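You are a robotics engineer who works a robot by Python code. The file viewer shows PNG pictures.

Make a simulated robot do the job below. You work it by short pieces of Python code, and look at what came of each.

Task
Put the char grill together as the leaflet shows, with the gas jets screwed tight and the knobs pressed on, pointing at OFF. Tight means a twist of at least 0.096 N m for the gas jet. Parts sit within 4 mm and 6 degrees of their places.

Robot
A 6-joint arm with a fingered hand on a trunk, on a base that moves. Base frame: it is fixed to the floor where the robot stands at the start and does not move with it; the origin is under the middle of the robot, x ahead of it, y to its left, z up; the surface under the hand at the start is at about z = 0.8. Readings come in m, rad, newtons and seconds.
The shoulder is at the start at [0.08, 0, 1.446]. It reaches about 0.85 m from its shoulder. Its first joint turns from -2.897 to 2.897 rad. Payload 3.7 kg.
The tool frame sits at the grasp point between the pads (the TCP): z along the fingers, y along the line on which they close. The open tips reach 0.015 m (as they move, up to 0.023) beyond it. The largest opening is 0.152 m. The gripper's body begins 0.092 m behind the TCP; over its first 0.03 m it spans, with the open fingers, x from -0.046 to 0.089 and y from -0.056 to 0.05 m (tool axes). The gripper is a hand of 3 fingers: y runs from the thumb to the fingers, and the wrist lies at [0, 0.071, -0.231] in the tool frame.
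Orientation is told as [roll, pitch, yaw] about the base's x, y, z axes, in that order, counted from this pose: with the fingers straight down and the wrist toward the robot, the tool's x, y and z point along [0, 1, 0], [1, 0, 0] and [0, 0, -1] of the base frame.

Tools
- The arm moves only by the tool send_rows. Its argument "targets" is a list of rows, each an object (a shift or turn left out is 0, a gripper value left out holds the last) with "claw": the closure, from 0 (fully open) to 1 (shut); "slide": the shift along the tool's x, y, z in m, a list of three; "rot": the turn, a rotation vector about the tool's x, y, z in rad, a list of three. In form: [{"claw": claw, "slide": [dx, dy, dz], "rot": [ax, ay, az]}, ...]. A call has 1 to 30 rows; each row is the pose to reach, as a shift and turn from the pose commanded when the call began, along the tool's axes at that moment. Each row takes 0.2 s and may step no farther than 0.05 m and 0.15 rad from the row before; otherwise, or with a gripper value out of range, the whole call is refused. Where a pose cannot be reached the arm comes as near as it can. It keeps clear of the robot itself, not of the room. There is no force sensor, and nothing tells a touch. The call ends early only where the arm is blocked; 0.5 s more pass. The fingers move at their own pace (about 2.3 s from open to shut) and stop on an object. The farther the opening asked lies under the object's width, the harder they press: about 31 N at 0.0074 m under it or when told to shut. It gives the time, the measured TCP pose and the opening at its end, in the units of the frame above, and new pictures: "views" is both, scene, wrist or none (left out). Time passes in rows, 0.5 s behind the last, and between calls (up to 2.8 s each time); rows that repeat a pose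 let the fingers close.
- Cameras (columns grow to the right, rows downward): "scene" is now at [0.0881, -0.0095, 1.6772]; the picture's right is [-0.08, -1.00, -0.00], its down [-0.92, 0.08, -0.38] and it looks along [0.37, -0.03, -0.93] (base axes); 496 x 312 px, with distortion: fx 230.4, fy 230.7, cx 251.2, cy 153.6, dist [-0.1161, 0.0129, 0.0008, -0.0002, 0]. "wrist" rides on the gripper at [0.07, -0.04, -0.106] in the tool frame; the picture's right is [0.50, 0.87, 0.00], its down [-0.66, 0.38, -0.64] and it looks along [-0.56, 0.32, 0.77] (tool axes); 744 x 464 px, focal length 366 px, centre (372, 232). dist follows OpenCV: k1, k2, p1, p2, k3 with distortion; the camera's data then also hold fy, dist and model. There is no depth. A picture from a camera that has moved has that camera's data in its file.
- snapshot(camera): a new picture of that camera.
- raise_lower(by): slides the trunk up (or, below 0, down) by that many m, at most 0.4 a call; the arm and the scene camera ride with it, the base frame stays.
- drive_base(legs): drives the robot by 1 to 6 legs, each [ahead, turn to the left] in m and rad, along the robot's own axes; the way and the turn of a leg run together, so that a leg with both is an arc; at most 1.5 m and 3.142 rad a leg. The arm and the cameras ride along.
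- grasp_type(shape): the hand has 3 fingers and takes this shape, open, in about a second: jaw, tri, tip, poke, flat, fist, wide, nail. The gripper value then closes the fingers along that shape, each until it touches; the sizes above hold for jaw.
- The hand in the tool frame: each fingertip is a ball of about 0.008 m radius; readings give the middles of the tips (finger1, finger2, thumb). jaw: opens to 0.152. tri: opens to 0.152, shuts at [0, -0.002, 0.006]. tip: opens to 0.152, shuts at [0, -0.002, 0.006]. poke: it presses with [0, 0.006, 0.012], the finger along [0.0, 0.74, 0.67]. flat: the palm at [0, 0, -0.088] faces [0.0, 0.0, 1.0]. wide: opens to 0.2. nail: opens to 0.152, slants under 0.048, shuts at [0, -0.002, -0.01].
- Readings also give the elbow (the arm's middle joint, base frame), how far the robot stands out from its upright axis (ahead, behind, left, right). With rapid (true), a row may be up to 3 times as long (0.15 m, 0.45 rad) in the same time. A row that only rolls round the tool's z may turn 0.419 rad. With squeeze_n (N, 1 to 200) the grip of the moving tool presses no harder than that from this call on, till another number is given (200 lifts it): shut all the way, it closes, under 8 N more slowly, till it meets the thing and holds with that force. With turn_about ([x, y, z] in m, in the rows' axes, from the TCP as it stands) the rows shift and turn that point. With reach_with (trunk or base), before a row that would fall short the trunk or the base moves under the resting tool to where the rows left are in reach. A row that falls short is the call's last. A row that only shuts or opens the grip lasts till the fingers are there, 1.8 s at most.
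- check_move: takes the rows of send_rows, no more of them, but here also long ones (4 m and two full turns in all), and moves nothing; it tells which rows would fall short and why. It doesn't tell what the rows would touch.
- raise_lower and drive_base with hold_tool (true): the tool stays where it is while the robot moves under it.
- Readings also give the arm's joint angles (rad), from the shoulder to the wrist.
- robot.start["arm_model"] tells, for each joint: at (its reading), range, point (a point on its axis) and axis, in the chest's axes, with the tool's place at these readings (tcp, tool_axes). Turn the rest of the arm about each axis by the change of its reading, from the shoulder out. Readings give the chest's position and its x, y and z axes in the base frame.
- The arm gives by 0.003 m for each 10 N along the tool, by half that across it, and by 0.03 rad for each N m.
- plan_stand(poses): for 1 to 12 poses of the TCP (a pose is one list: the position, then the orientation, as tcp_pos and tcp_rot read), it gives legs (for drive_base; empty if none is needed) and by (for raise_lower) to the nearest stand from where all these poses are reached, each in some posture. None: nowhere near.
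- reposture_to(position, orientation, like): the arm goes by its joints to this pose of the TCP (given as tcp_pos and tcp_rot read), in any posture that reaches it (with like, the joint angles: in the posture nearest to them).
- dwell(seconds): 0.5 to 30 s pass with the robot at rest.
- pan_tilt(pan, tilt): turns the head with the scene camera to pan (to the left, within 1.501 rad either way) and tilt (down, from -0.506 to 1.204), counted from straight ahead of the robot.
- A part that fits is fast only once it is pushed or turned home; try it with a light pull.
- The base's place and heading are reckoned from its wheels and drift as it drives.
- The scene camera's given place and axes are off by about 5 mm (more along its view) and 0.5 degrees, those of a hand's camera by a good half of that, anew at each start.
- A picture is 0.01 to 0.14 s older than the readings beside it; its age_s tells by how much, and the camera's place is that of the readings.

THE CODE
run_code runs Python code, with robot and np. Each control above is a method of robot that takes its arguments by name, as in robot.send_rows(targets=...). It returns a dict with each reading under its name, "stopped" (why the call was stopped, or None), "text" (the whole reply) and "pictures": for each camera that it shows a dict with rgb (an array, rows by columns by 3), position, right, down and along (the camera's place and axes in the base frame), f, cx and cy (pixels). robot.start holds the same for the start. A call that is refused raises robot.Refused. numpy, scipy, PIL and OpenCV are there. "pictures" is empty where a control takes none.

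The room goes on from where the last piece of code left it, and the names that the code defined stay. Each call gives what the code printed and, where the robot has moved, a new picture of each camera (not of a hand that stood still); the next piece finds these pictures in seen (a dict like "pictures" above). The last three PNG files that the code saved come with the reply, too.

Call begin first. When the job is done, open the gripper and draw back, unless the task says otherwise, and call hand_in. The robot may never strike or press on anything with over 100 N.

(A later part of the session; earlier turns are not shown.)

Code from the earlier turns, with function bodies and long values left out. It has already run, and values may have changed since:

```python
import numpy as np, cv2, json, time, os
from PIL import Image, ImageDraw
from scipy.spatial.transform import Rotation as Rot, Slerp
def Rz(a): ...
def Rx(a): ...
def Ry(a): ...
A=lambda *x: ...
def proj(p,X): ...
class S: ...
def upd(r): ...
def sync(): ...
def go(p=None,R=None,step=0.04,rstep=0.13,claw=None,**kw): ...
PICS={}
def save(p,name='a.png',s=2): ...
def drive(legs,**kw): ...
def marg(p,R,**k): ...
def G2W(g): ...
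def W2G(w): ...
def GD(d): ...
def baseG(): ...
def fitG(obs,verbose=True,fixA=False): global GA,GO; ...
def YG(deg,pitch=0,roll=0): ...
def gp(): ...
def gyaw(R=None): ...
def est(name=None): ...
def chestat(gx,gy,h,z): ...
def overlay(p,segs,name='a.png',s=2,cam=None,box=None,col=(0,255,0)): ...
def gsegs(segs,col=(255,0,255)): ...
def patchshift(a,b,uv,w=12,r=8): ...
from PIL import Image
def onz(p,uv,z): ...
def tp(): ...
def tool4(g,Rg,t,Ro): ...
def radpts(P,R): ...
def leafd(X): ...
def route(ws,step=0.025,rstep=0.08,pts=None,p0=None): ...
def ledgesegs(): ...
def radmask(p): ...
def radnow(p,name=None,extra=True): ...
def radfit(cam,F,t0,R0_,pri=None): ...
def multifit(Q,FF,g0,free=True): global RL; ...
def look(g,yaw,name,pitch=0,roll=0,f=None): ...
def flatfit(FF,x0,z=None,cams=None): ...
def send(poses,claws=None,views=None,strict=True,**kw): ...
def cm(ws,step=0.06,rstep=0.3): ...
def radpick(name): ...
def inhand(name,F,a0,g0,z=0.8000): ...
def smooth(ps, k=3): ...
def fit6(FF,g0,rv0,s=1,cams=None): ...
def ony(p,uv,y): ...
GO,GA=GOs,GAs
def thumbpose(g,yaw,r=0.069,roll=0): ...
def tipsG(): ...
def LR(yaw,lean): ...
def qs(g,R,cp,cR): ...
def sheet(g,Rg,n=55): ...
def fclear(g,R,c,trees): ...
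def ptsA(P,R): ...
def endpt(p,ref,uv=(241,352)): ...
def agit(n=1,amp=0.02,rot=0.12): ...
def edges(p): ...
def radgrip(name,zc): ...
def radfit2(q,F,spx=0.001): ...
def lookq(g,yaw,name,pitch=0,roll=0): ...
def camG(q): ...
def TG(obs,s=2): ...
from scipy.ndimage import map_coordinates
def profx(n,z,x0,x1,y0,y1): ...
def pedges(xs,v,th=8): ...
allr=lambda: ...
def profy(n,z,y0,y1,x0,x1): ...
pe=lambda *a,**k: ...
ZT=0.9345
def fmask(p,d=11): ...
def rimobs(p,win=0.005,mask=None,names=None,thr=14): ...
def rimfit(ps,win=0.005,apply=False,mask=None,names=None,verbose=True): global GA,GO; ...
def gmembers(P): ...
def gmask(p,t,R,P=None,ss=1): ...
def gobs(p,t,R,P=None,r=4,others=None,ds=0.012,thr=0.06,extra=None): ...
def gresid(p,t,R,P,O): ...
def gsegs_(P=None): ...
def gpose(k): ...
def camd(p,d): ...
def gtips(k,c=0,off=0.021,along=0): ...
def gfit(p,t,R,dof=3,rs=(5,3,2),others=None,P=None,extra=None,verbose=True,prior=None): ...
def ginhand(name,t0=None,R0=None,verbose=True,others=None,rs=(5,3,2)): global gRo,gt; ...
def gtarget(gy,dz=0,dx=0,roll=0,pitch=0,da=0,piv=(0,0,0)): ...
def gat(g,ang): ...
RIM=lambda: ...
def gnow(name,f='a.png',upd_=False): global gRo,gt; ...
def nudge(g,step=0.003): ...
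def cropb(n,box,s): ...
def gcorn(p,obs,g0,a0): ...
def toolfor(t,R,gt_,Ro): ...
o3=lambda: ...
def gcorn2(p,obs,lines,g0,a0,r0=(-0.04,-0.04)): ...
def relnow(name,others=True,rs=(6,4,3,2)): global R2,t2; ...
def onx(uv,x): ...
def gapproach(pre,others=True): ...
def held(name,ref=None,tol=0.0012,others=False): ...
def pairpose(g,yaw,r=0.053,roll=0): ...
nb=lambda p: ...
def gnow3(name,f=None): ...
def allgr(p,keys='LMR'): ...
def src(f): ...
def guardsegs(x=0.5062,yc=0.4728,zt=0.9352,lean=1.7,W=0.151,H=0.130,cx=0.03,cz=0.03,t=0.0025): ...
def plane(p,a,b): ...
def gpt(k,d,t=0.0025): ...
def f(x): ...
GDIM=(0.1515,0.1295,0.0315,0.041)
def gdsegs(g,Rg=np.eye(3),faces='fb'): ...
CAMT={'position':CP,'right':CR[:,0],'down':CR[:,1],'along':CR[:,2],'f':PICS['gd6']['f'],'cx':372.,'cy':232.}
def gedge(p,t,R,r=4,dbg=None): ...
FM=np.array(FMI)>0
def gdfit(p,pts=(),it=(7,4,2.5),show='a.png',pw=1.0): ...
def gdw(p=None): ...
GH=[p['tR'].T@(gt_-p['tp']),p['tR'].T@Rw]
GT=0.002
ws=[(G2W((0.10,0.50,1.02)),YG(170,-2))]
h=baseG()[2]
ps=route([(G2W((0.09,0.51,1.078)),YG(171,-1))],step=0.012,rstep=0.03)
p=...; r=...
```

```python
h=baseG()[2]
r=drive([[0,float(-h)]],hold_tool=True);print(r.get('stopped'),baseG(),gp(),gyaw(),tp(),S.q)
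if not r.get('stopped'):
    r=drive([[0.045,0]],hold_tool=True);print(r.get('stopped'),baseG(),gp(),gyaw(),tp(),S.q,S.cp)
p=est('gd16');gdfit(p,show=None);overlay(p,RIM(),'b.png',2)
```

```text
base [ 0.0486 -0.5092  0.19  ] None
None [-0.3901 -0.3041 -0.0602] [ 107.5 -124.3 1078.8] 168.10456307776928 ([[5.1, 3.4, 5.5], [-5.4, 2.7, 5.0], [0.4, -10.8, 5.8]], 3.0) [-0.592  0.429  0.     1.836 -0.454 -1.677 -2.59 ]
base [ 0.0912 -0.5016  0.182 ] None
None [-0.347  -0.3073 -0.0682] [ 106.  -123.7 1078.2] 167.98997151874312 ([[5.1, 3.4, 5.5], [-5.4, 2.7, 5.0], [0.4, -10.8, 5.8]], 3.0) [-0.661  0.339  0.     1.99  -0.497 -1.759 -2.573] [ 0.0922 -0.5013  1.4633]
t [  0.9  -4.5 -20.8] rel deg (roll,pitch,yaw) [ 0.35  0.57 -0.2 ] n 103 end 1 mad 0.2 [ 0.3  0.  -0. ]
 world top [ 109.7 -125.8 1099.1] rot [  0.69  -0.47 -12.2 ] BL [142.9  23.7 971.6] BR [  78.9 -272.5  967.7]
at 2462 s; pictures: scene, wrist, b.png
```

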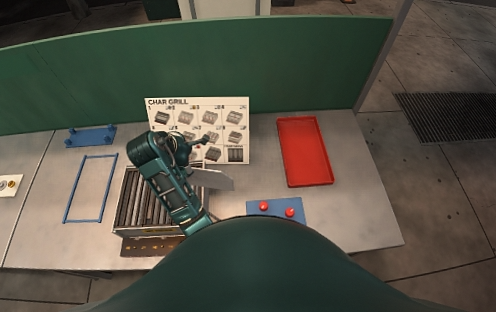

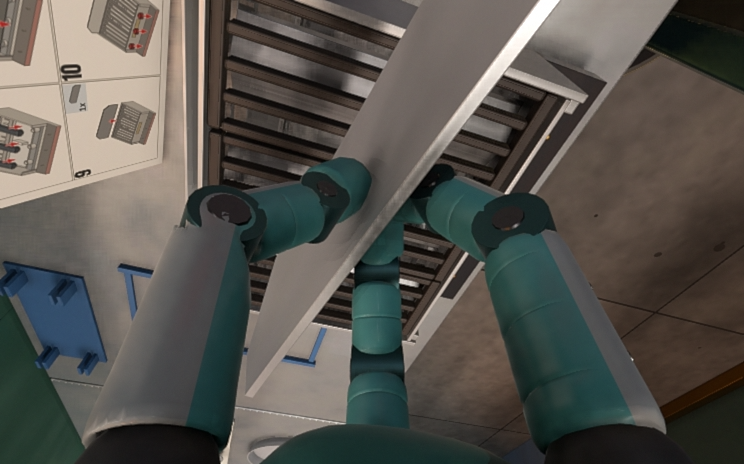

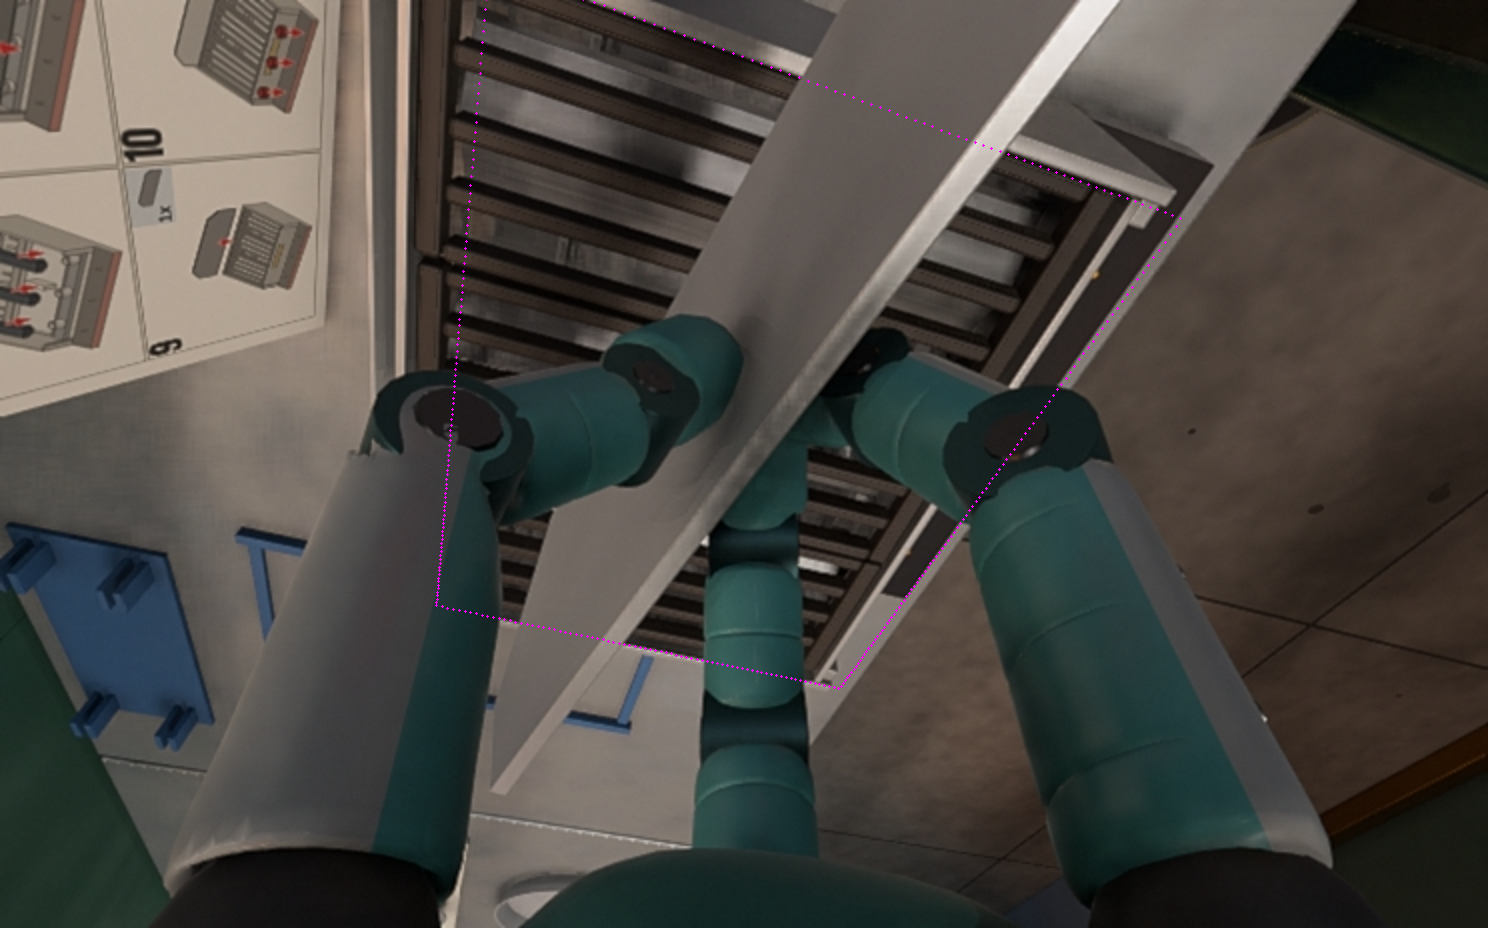

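```python
print([(W2G(s[0]).round(4),W2G(s[1]).round(4)) for s in RIM()]);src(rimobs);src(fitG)
p=PICS['gd16']
for uv in [(1174,192),(1168,204),(402,10),(402,370),(366,10),(375,370),(600,2),(800,78),(505,622),(700,660),(815,680),(1135,205),(1012,385)]:
    print(uv,(onz(p,(uv[0]/2-.25,uv[1]/2-.25),ZT)*1000).round(1))
```

```text
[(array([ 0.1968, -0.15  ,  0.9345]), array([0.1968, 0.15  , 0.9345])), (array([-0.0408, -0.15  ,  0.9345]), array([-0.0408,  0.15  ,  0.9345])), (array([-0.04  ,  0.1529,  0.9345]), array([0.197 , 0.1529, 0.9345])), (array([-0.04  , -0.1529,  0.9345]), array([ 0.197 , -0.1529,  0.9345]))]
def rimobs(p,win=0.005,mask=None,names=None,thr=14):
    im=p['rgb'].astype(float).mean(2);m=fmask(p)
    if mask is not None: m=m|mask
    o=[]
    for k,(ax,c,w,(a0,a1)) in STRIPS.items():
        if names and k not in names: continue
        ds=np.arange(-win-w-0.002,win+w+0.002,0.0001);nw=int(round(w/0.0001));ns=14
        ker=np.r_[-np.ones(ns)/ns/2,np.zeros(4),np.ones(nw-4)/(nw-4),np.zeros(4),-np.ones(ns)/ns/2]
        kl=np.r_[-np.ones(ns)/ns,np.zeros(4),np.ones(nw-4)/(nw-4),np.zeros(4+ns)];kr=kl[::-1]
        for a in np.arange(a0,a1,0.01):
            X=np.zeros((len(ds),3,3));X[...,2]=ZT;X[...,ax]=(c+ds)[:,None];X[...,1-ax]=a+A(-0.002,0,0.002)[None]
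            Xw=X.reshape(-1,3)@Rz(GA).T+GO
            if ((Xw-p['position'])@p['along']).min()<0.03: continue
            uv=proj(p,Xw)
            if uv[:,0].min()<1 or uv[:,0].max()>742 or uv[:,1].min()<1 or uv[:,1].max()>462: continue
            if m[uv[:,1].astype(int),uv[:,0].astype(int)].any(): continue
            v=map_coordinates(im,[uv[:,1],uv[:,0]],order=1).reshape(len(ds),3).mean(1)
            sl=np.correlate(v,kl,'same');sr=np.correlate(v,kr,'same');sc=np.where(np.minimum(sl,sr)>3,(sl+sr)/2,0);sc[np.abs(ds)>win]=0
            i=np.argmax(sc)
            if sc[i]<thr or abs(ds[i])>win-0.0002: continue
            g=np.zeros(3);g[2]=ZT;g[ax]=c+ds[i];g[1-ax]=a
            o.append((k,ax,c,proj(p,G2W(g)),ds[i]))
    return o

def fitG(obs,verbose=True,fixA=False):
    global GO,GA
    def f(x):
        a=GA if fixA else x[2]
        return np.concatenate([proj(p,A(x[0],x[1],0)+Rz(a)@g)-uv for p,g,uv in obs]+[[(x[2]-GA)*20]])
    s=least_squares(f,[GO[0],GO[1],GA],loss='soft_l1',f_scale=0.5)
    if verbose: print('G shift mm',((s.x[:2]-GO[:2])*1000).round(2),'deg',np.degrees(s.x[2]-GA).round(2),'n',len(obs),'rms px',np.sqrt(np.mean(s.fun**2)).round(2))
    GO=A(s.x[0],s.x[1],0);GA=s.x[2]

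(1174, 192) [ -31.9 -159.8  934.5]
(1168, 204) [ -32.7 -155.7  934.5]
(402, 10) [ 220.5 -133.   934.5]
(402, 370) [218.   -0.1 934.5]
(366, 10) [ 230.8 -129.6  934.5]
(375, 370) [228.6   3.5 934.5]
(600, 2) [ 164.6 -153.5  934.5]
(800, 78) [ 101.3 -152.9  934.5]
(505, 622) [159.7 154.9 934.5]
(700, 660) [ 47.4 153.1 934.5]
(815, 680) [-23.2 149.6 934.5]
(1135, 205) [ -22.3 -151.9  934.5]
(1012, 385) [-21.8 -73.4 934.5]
at 2462 s; pictures: none, as the robot has not moved
```

```python
GO=GO+GD((0.0205,-0.001,0));GO[2]=0
def gdmask(p):
    I=Image.new('L',(744,464));d=ImageDraw.Draw(I);t,R=GH
    pts=[]
    for k in ['LBb','LSb','LTb','LTf']: pts.append(tuple(proj(CAMT,t+R@gpt(k,GDIM,GT))))
    pts.append(tuple(proj(CAMT,t+R@A(-GT,-0.07,0))));pts.append(tuple(proj(CAMT,t+R@A(GT,-0.13,-GDIM[1]))))
    d.polygon(pts,fill=255);return (cv2.dilate(np.array(I),np.ones((5,5)))>0)|FM
rimfit([PICS['gd16']],win=0.008,apply=True,mask=gdmask);rimfit([PICS['gd16']],win=0.004,apply=True,mask=gdmask)
print(baseG(),gp(),gyaw())
def gdpose(gb,Rg=np.eye(3)):
    # gb: bottom-edge middle in G
    return tool4(A(gb)+Rg@A(0,0,GDIM[1]),Rg,GH[0],GH[1])
w1=gdpose((0.16,0,0.962));w2=gdpose((0.204,0,0.95));w3=gdpose((0.204,0,0.88))
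print([round(marg(*w),2) for w in (w1,w2,w3)],cm([w1,w2,w3])[:300])
```

```text
{'right': (5, -0.5), 'left': (1, -0.3), 'rear': (12, 0.5), 'front': (6, -0.2)}
grill shift mm [ 0.1 -0.3] deg 0.15 mad 0.54
{'right': (6, 0.0), 'left': (1, 0.1), 'rear': (12, 0.2), 'front': (6, -0.6)}
grill shift mm [-0.2  0.3] deg 0.19 mad 0.34
[-0.3692 -0.3038 -0.074 ] [  84.8 -122.9 1078.2] 167.6555972457866
[np.float64(0.46), np.float64(0.48), np.float64(0.59)] every row is in reach
fingertips at the last pose, as now bent (base frame): [[0.563, -0.07, 0.983], [0.561, -0.06, 0.983], [0.575, -0.062, 0.982]]
at 2462 s; pictures: scene, wrist
```

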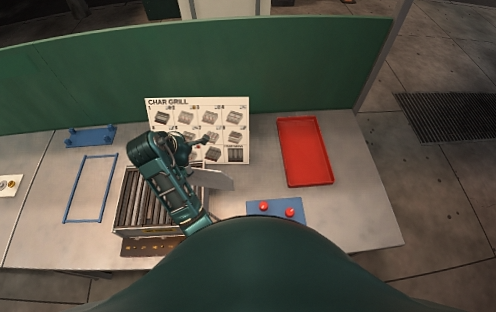

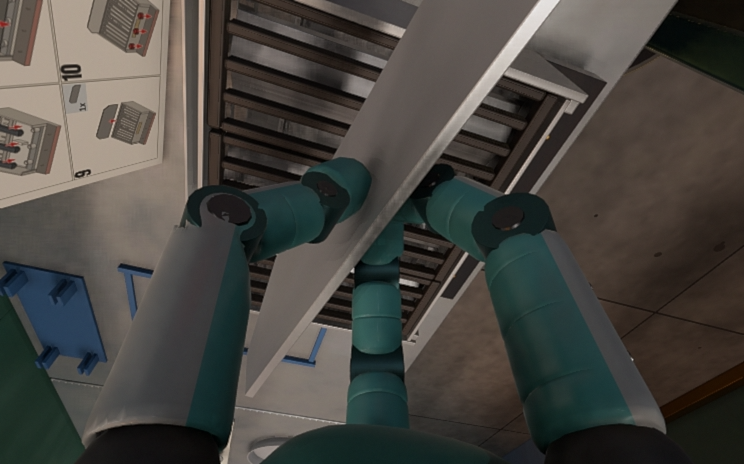

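```python
ps=route([w1],step=0.012,rstep=0.025);send(ps);p=est('gd17');gdfit(p,show=None)
rimfit([p],win=0.005,apply=False,mask=gdmask)
SLOT=[((0.2005,-0.1525,ZT),(0.2005,0.1525,ZT)),((0.2084,-0.1525,ZT),(0.2084,0.1525,ZT)),((-0.05,0.1525,ZT),(0.213,0.1525,ZT)),((-0.05,-0.1525,ZT),(0.213,-0.1525,ZT))]
overlay(p,gsegs(SLOT),'b.png',2)
r=robot.snapshot(camera='scene');q=r['pictures']['scene'];Image.fromarray(q['rgb']).crop((90,110,250,250)).resize((1280,1120),Image.BICUBIC).save('a.png')
```

```text
ok True n 12 marg 0.27 env (0.121, 'grill') leaf None
t [  0.9  -4.5 -20.9] rel deg (roll,pitch,yaw) [ 0.47  0.54 -0.18] n 103 end 1 mad 0.2 [ 0.3 -0.  -0.1]
 world top [ 160.1   -0.4 1091.3] rot [ 0.07 -0.02 -0.36] BL [161.1 151.2 961.9] BR [ 159.2 -151.8  961.6]
{'rear': (11, 0.4), 'front': (8, 0.3)}
grill shift mm [ 0.4 -0. ] deg -0.02 mad 0.1
at 2466 s; pictures: scene, wrist, b.png, a.png
```

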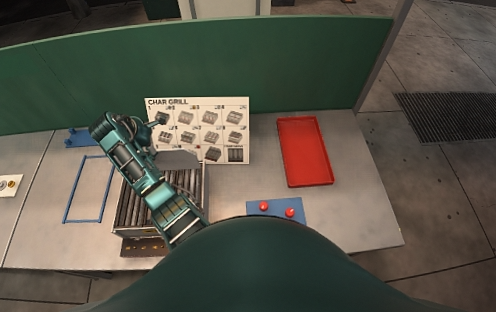

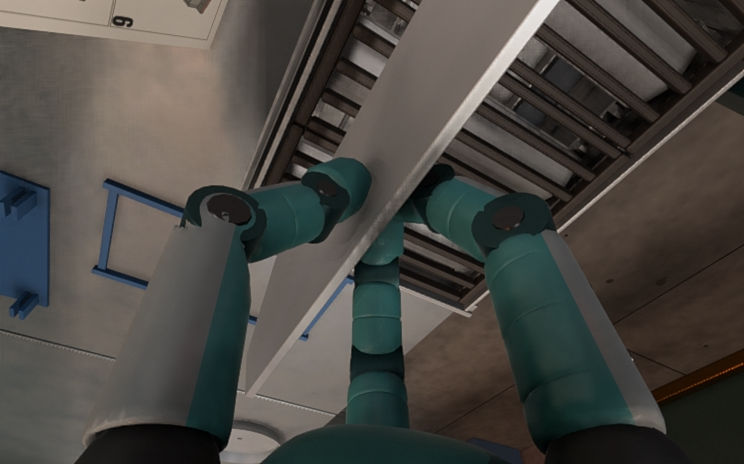

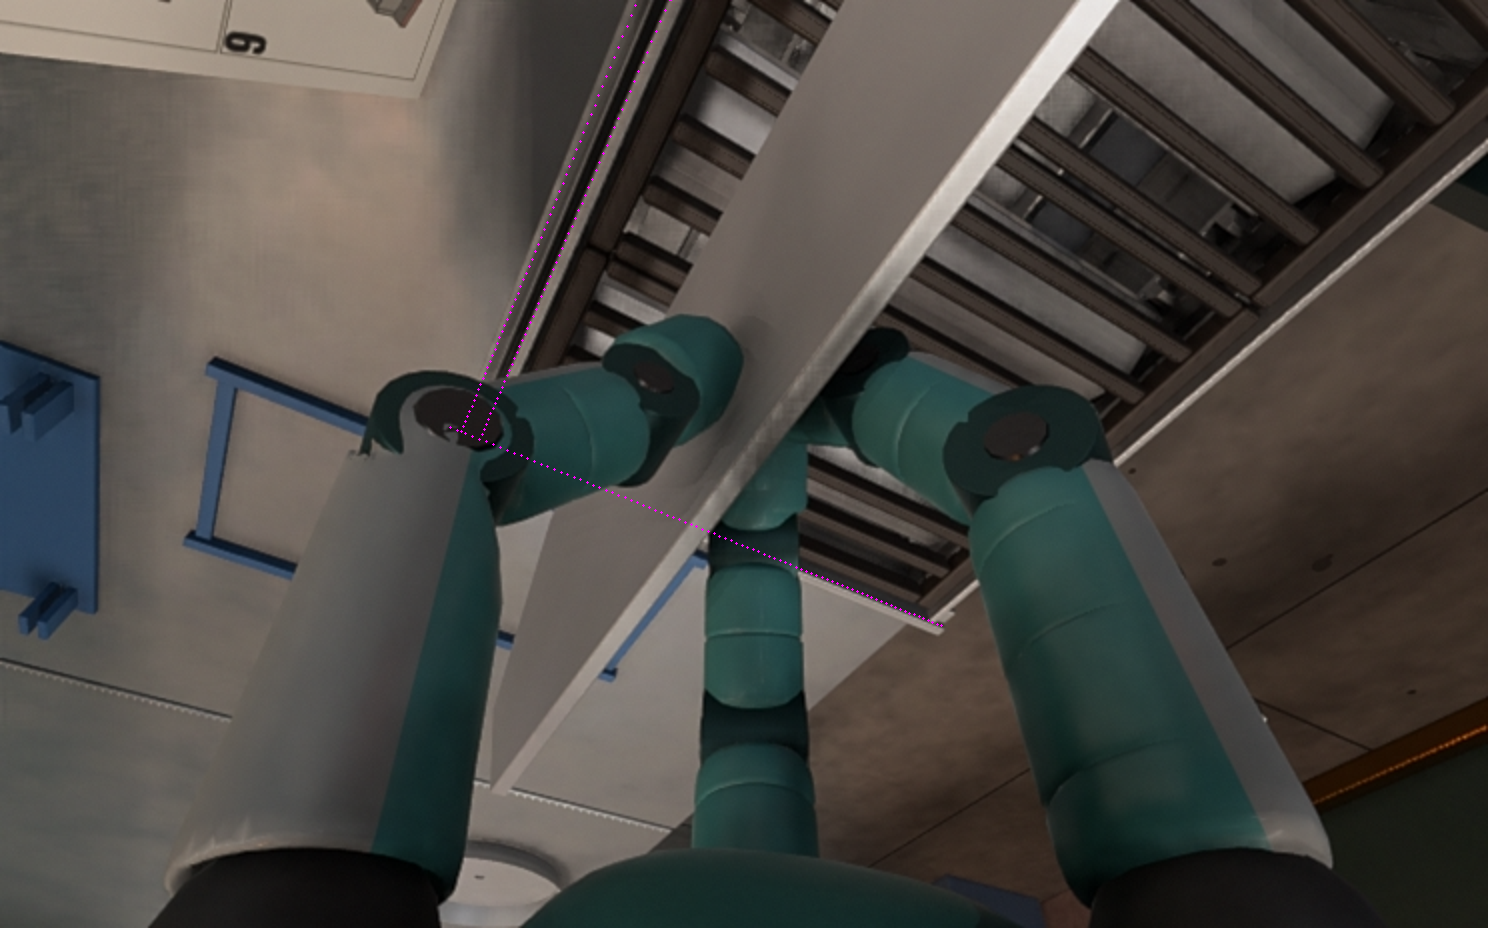

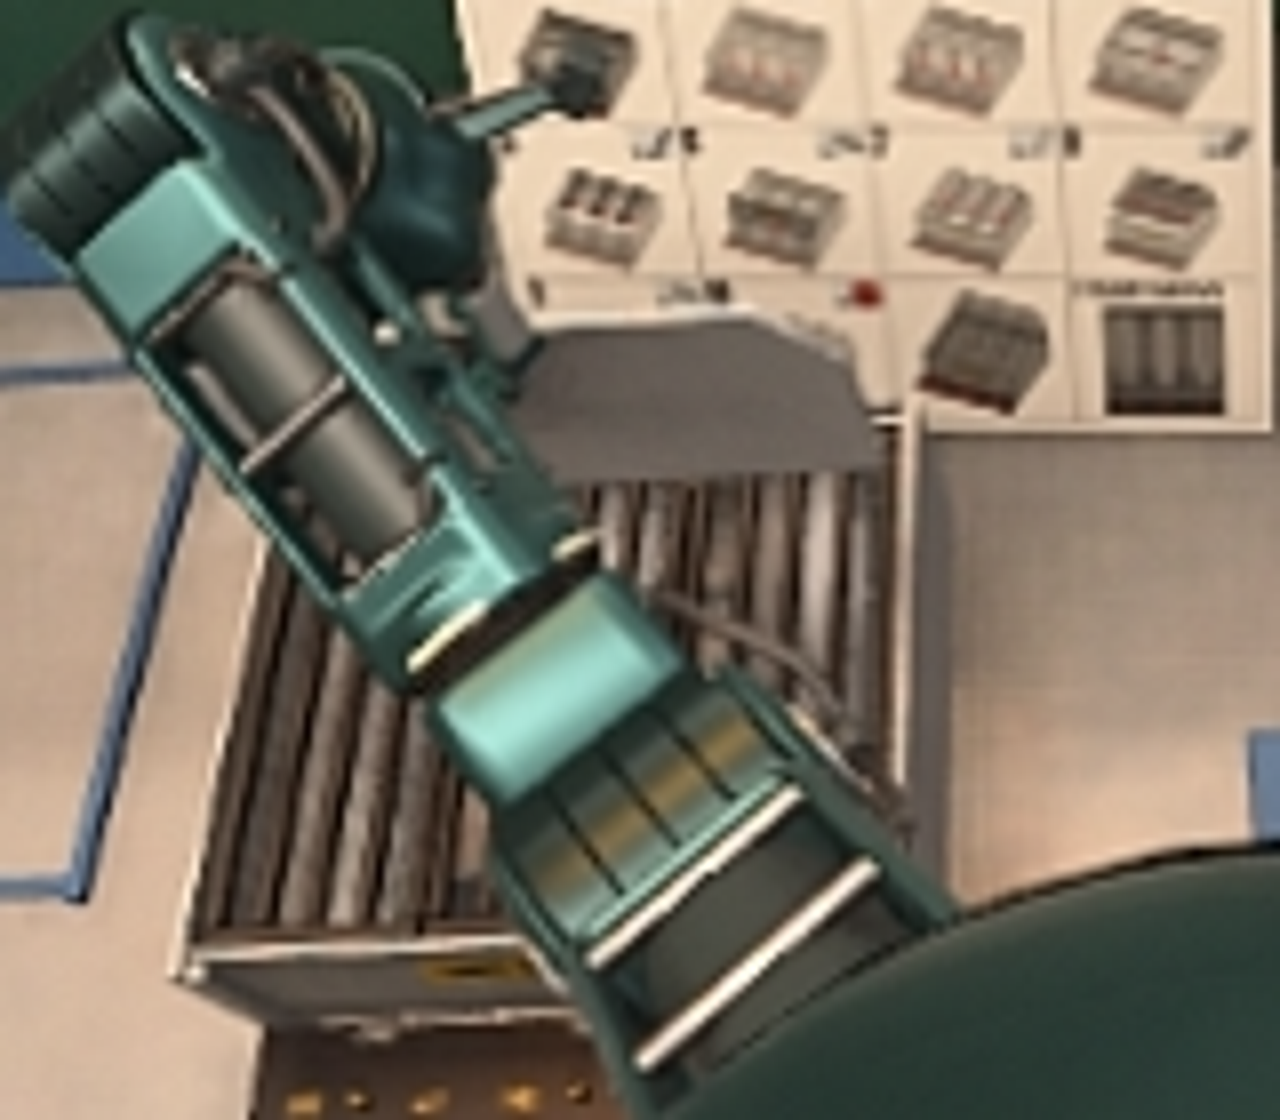

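```python
def gdshow(n,name='a.png'):
    p=PICS[n];q=dict(p);q['rgb']=np.clip((p['rgb']/255.)**0.7*255,0,255).astype(np.uint8)
    overlay(q,gsegs(SLOT,(0,255,255)),name,4,box=(200,0,480,340))
ps=route([gdpose((0.2044,0,0.958),Rz(np.radians(0.2))),gdpose((0.2044,0,0.9415),Rz(np.radians(0.2)))],step=0.008,rstep=0.02);send(ps);p=est('gd18');gdfit(p,show=None)
rimfit([p],win=0.004,apply=False,mask=gdmask);gdshow('gd18')
```

```text
ok True n 9 marg 0.46 env (0.1, 'grill') leaf None
t [  0.8  -4.6 -20.9] rel deg (roll,pitch,yaw) [ 0.29  0.27 -0.1 ] n 102 end 1 mad 0.32 [ 0.2 -0.1 -0.3]
 world top [ 204.5   -0.9 1069.7] rot [-0.15 -0.12  0.23] BL [204.2 150.2 939.9] BR [ 205.4 -152.8  940.6]
{'front': (1, -1.1)}
grill shift mm [-1.1  0. ] deg -0.02 mad 0.01
at 2468 s; pictures: scene, wrist, a.png
```

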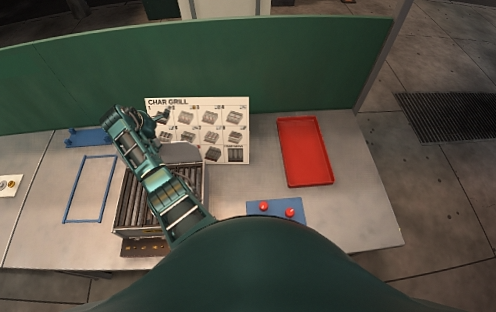

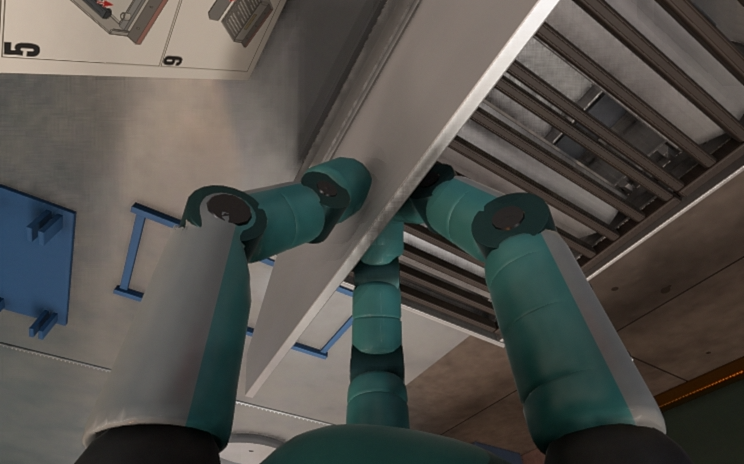

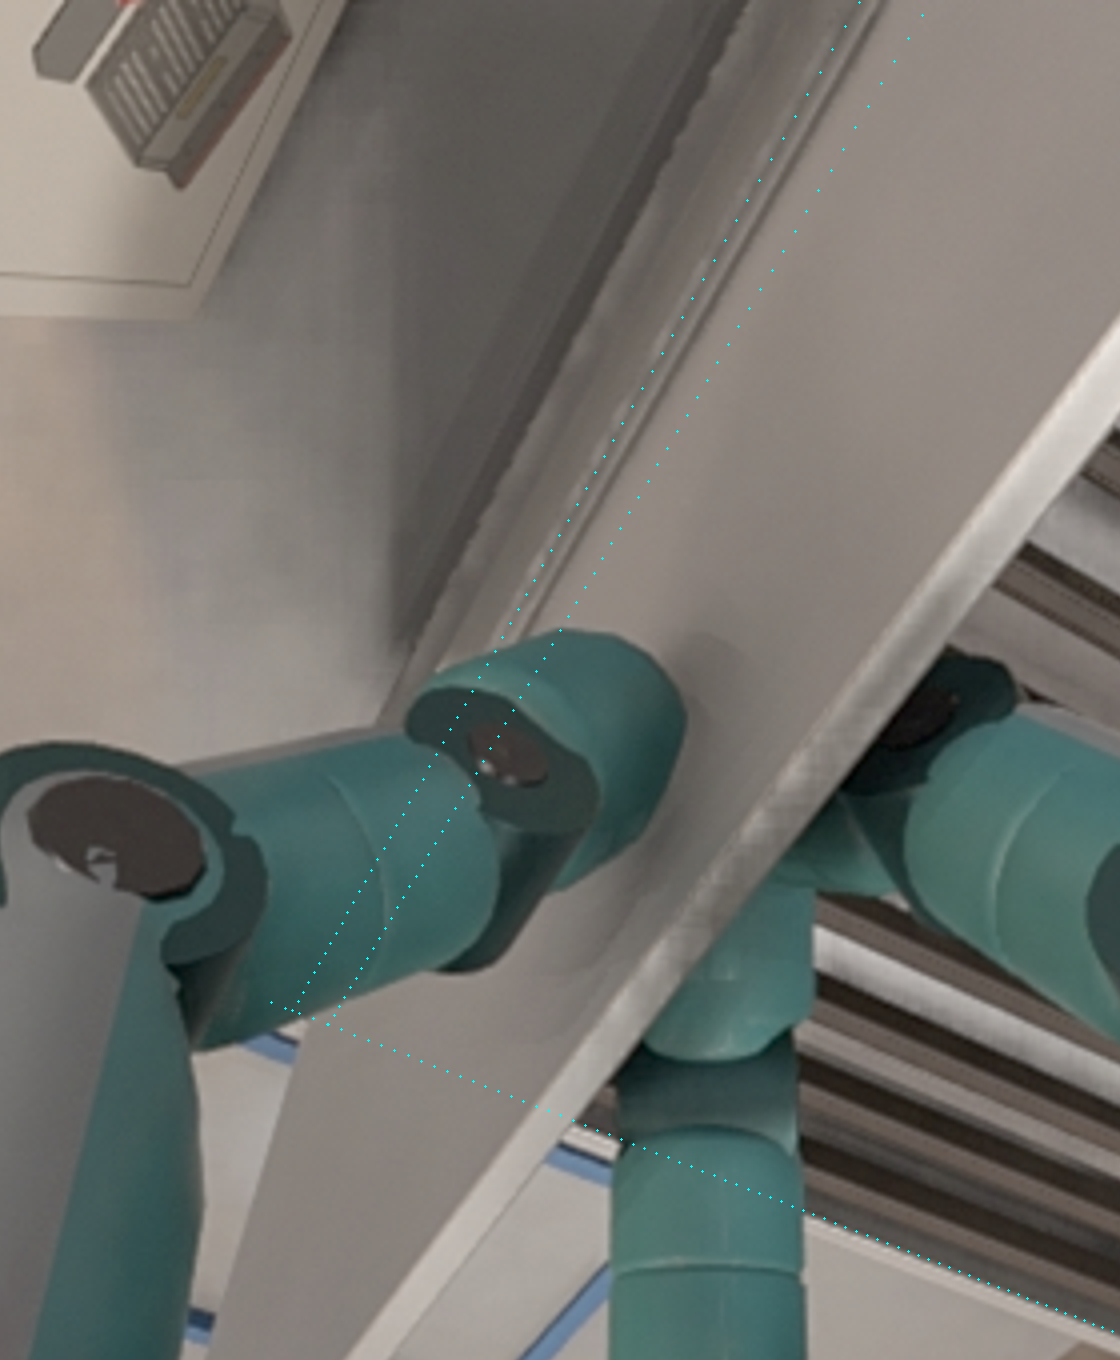

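```python
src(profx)
def prof(n,ax,c0,c1,a0,a1,z=ZT,st=0.0002):
    p=PICS[n];im=p['rgb'].astype(float).mean(2);cs=np.arange(c0,c1,st);As=np.linspace(a0,a1,15)
    X=np.zeros((len(cs),len(As),3));X[...,2]=z;X[...,ax]=cs[:,None];X[...,1-ax]=As[None]
    uv=proj(p,X.reshape(-1,3)@Rz(GA).T+GO);return cs,map_coordinates(im,[uv[:,1],uv[:,0]],order=3,mode='nearest').reshape(len(cs),-1).mean(1)
def plot(rows,name='a.png'):
    I=Image.new('RGB',(1500,220*len(rows)),'white');d=ImageDraw.Draw(I)
    for i,(lab,cs,v) in enumerate(rows):
        xs=(cs-cs[0])/(cs[-1]-cs[0])*1480+10;ys=220*i+200-(v-v.min())/(np.ptp(v)+1e-6)*180
        for m in range(int(np.ceil(cs[0]*1000)),int(cs[-1]*1000)+1):
            x=(m/1000-cs[0])/(cs[-1]-cs[0])*1480+10;d.line([x,220*i+15,x,220*i+205],fill=(220,220,220));d.text((x-8,220*i+206),str(m),fill='black')
        d.line(list(zip(xs,ys)),fill='red',width=2);d.text((10,220*i+2),lab+' %d..%d'%(v.min(),v.max()),fill='blue')
    I.save(name)
plot([('gd18 y-0.02',*prof('gd18',0,0.195,0.222,-0.025,-0.01)),('gd18 y0.02',*prof('gd18',0,0.195,0.222,0.01,0.025)),('gd18 y0.045',*prof('gd18',0,0.195,0.222,0.04,0.052)),('gd17 y0.0',*prof('gd17',0,0.195,0.222,-0.01,0.01)),('gd17 y0.1',*prof('gd17',0,0.195,0.222,0.09,0.11)),('gd18 left wall',*prof('gd18',1,0.142,0.169,0.02,0.06)),('gd17 left wall',*prof('gd17',1,0.142,0.169,-0.02,0.015))])
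```

```text
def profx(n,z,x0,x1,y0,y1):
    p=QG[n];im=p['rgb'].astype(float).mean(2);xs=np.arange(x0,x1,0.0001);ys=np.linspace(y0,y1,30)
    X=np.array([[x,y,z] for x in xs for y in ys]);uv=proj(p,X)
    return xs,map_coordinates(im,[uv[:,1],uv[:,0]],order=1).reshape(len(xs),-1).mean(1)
at 2468 s; pictures: a.png
```

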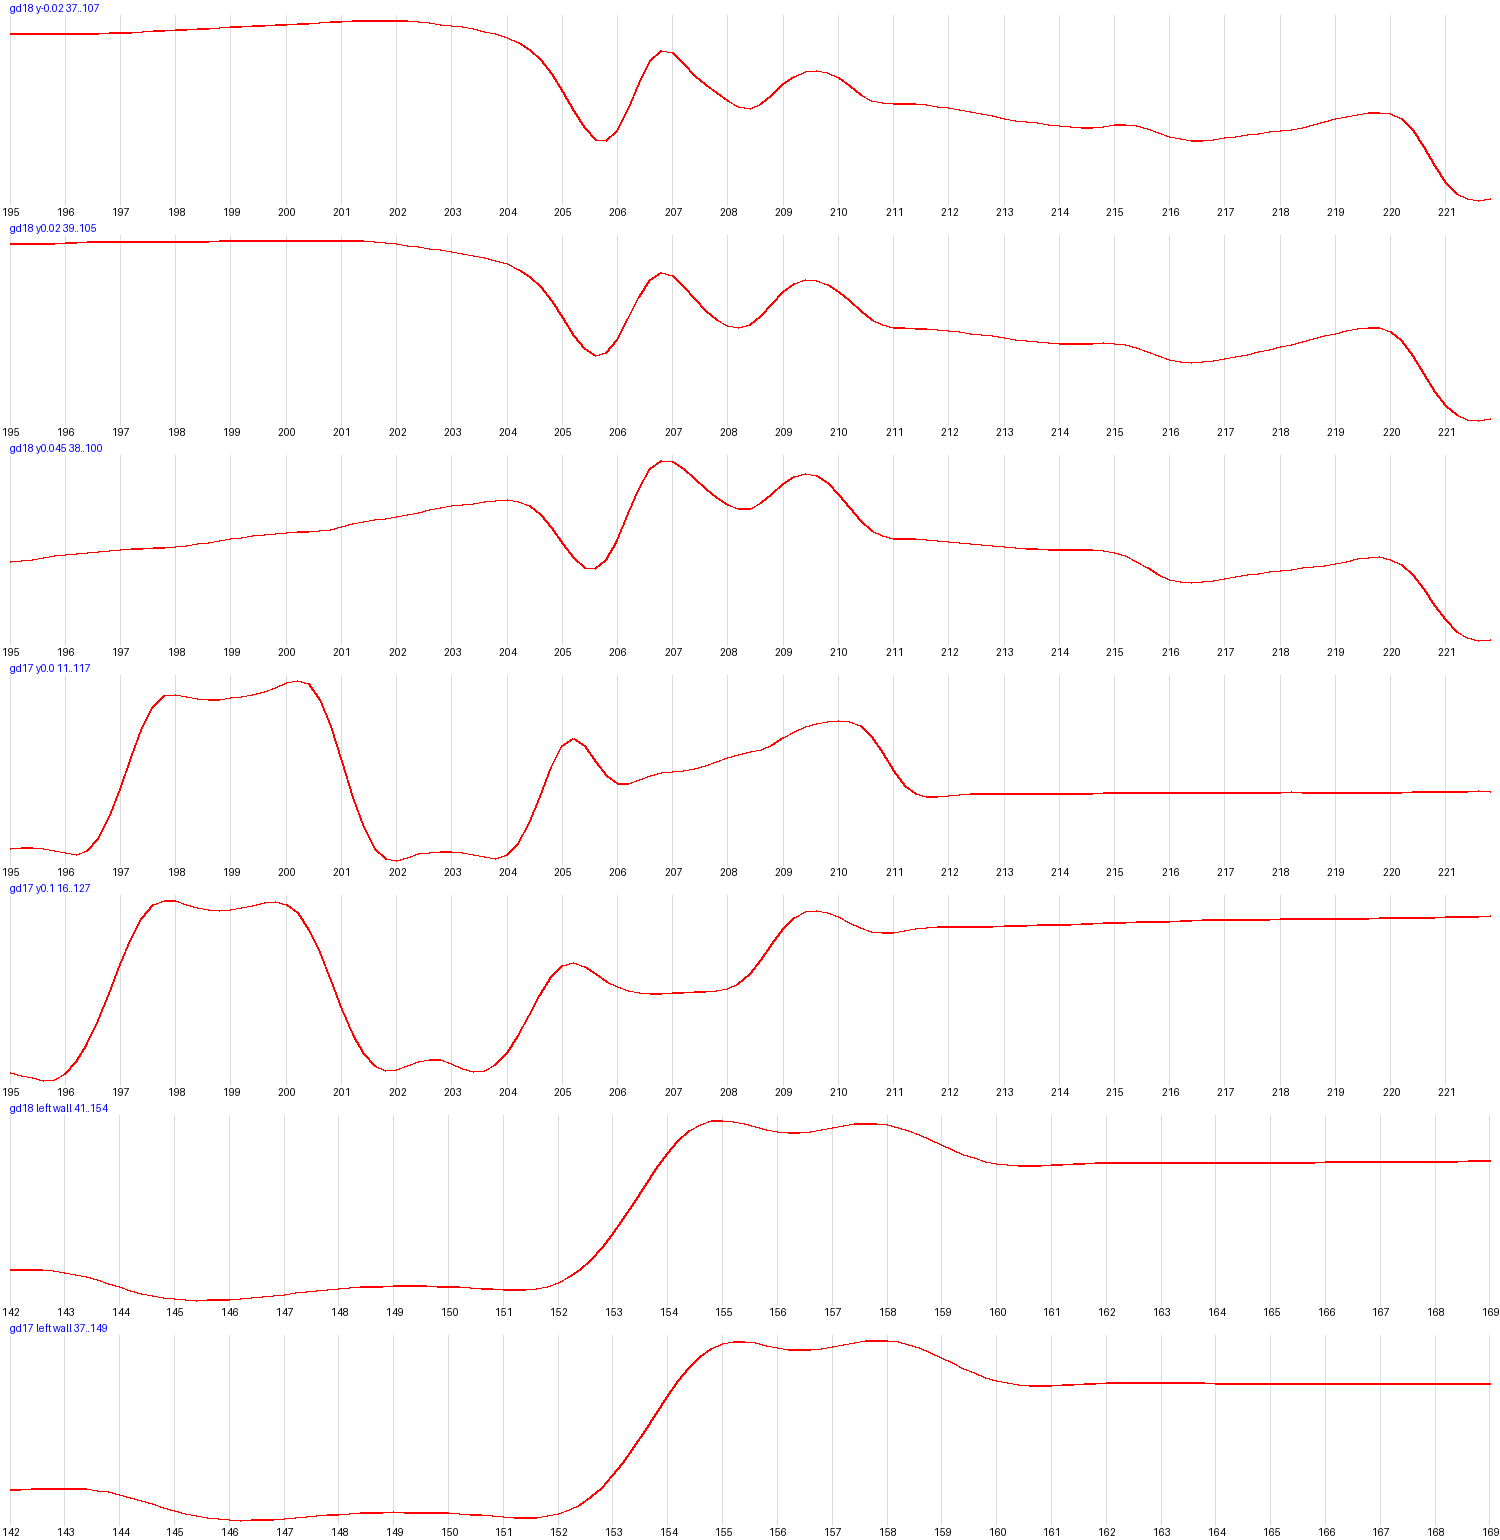

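```python
def gdposeL(gl,roll=0,yaw=0.2,pitch=0):
    Rg=Rz(np.radians(yaw))@Ry(np.radians(pitch))@Rx(np.radians(roll));return tool4(A(gl)+Rg@A(0,-GDIM[0],GDIM[1]),Rg,GH[0],GH[1])
ps=route([gdposeL((0.2045,0.150,0.9405),-2),gdposeL((0.2045,0.150,0.9305),-2)],step=0.002,rstep=0.01);send(ps);p=est('gd19');gdfit(p,show=None)
ps=route([gdposeL((0.2045,0.1530,0.9305),-2)],step=0.001,rstep=0.01);send(ps);p=est('gd20');gdfit(p,show=None);gdshow('gd20')
```

```text
ok True n 9 marg 0.48 env (0.094, 'grill') leaf None
t [  0.8  -4.5 -21. ] rel deg (roll,pitch,yaw) [ 0.41  0.01 -0.06] n 103 end 1 mad 0.28 [ 0.1 -0.1 -0.3]
 world top [ 204.7    1.1 1063.7] rot [-1.7  -0.02  0.36] BL [203.8 148.7 929.7] BR [ 205.7 -154.2  938.7]
ok True n 4 marg 0.5 env (0.094, 'grill') leaf None
t [  0.8  -4.5 -21. ] rel deg (roll,pitch,yaw) [ 0.4   0.02 -0.08] n 102 end 1 mad 0.3 [ 0.1 -0.1 -0.3]
 world top [ 204.6    5.4 1065. ] rot [-2.08  0.08  0.24] BL [203.8 152.1 930.1] BR [ 205.1 -150.7  941.1]
at 2472 s; pictures: scene, wrist, a.png
```

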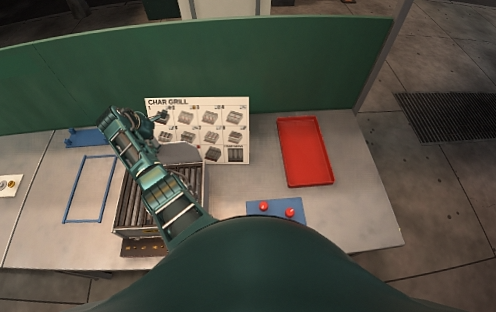

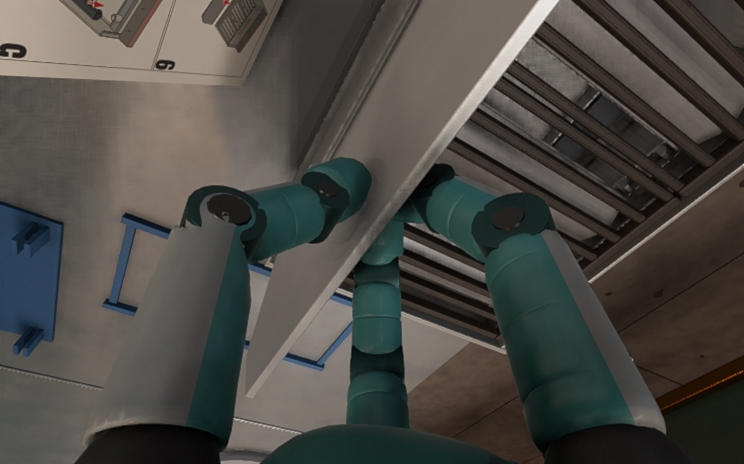

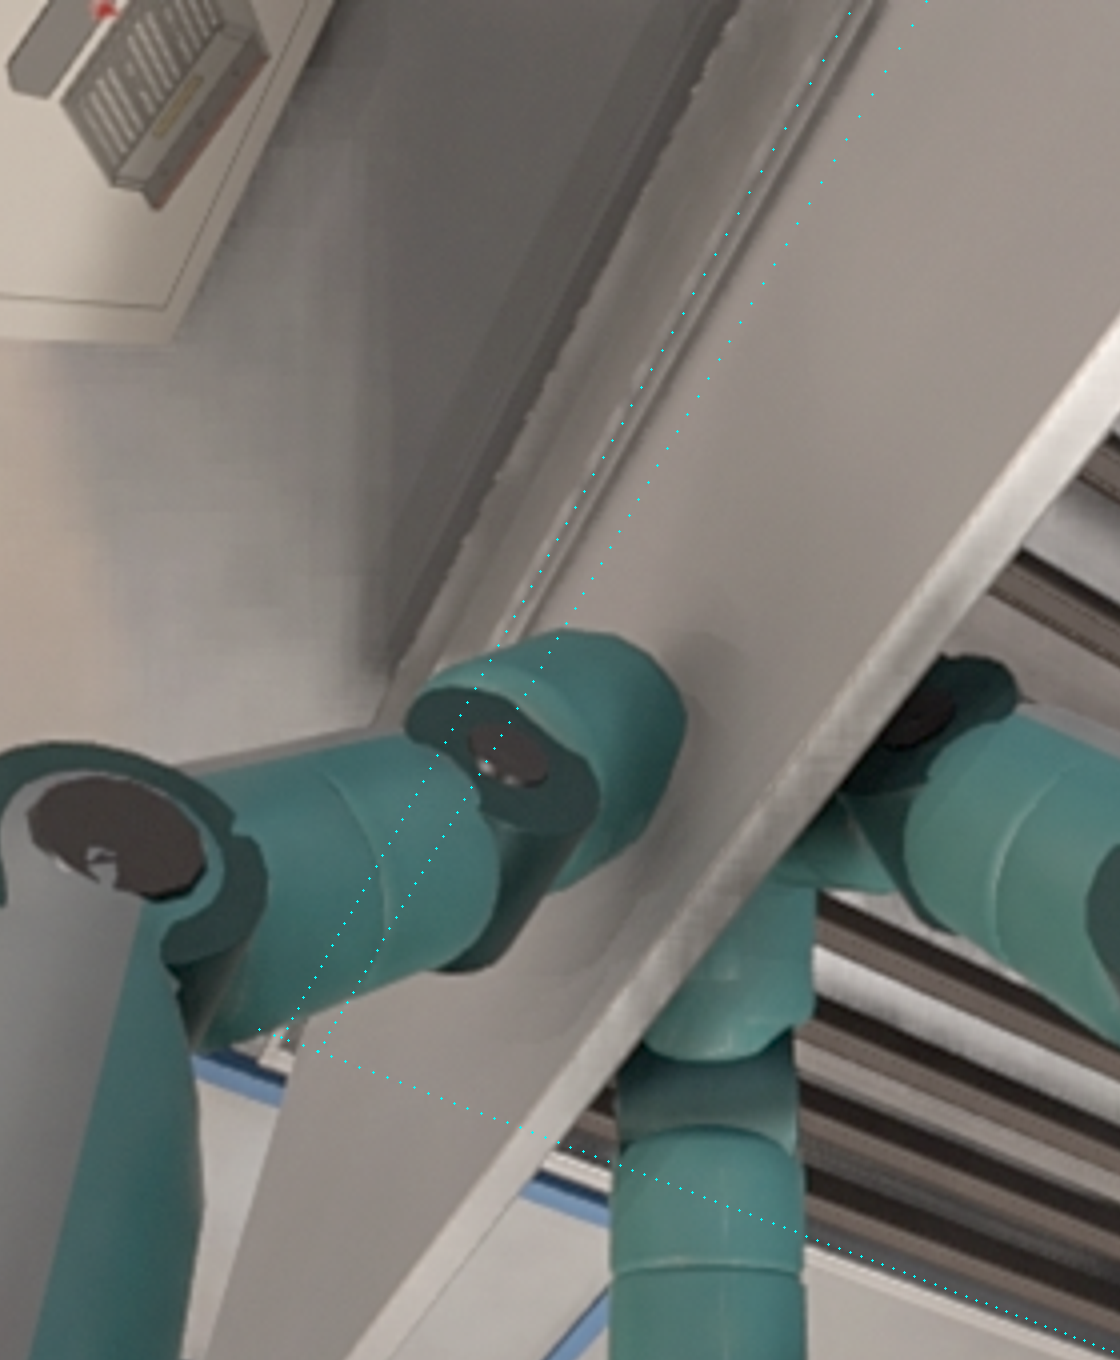

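```python
ps=route([gdposeL((0.2045,0.1528,0.9295),-0.3,yaw=0.1)],step=0.001,rstep=0.005);send(ps);p=est('gd21');gdfit(p,show=None)
ps=route([gdposeL((0.2045,0.1526,0.920),0,yaw=0.1)],step=0.002,rstep=0.005);send(ps);p=est('gd22');gdfit(p,show=None);gdshow('gd22');print(tp())
```

```text
ok True n 7 marg 0.5 env (0.089, 'grill') leaf None
t [  0.9  -4.4 -20.8] rel deg (roll,pitch,yaw) [ 0.49 -1.06 -0.15] n 88 end 1 mad 0.21 [-0.3 -0.  -0. ]
 world top [ 204.4    0.8 1059.3] rot [-0.11 -0.91  0.19] BL [206.  152.  929.6] BR [ 207.  -151.   930.2]
ok True n 6 marg 0.5 env (0.079, 'grill') leaf None
t [  0.9  -4.  -21. ] rel deg (roll,pitch,yaw) [ 0.43 -1.12 -0.11] n 102 end 1 mad 0.24 [ 0.1 -0.1 -0.3]
 world top [ 204.3   -0.8 1048.4] rot [-0.24  0.07  0.16] BL [203.8 150.1 918.3] BR [ 204.6 -152.9  919.5]
([[5.1, 3.4, 5.5], [-5.4, 2.7, 5.0], [0.4, -10.8, 5.8]], 3.0)
at 2475 s; pictures: scene, wrist, a.png
```

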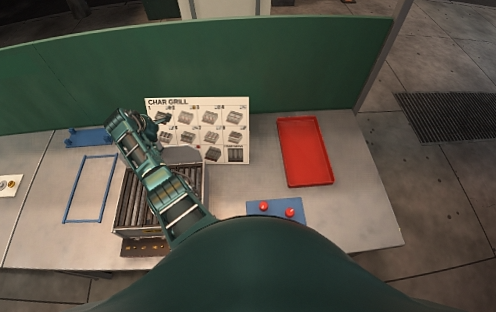

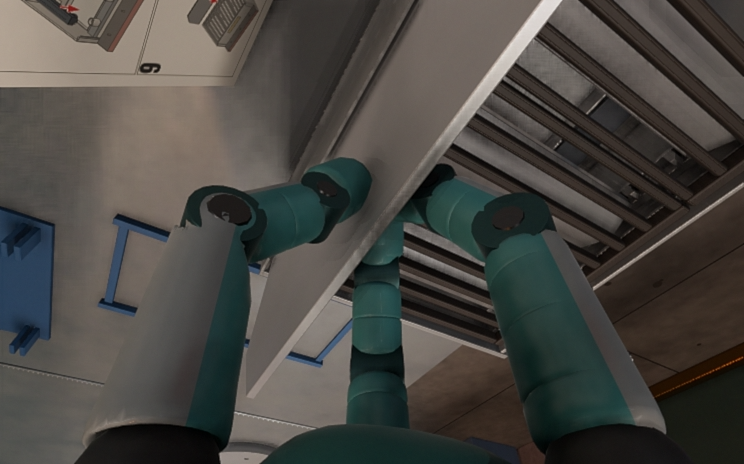

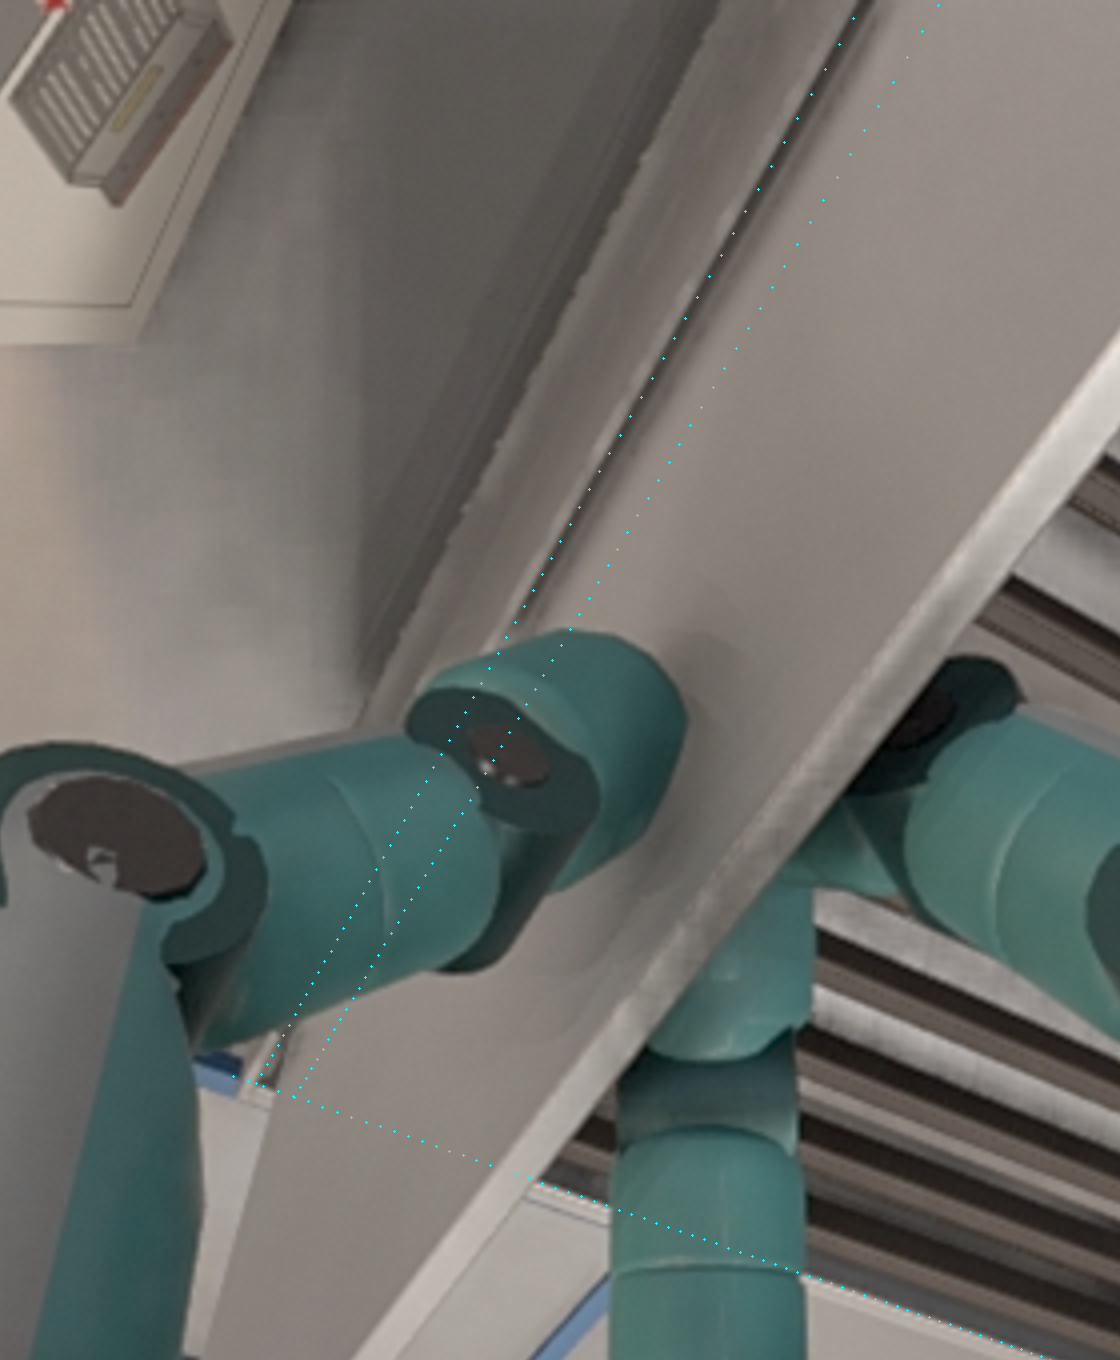

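```python
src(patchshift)
R_=YG(180.25,0.3,-0.4);g0=W2G(S.pc);print(g0, np.degrees(Rot.from_matrix(S.Rc@R_.T).as_rotvec()))
def ltc(n):
    # corner position of top-left end
    a=PICS['gd22']['rgb'].astype(np.float32).mean(2)[384:404,246:262];b=PICS[n]['rgb'].astype(np.float32).mean(2)[370:420,236:272]
    a=cv2.resize(a,None,fx=4,fy=4,interpolation=cv2.INTER_CUBIC);b=cv2.resize(b,None,fx=4,fy=4,interpolation=cv2.INTER_CUBIC)
    m=cv2.matchTemplate(b,a,cv2.TM_CCOEFF_NORMED);_,s,_,l=cv2.minMaxLoc(m);return l[0]/4-10,l[1]/4-14,round(s,2)
for k in range(1,5):
    g=A(0.2002,g0[1]+0.0003,g0[2]-0.005*k);go(G2W(g),R_,step=0.002,rstep=0.005);p=est('gi%d'%k);print(k,(g*1000).round(1),gp(),tp()[1],ltc('gi%d'%k))
    if gp()[2]-g[2]*1000>1.5 or abs(ltc('gi%d'%k)[1])>2: break
gdshow('gi%d'%k)
```

```text
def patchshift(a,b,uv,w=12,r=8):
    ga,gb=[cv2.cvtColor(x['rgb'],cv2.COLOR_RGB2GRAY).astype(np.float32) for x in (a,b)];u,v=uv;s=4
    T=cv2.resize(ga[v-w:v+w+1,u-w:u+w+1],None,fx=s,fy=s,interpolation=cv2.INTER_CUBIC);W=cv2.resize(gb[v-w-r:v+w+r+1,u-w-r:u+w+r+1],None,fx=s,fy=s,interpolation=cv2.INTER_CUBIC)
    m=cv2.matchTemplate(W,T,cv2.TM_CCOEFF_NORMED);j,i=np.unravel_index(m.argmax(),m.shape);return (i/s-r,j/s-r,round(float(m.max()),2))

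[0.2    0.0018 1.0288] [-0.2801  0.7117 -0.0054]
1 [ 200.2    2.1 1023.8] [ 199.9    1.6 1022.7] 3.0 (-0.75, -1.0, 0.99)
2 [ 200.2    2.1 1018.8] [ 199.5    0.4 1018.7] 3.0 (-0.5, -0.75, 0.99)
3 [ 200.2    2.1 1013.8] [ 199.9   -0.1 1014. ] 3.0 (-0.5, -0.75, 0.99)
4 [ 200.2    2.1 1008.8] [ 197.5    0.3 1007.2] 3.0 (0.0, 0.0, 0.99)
at 2479 s; pictures: scene, wrist, a.png
```

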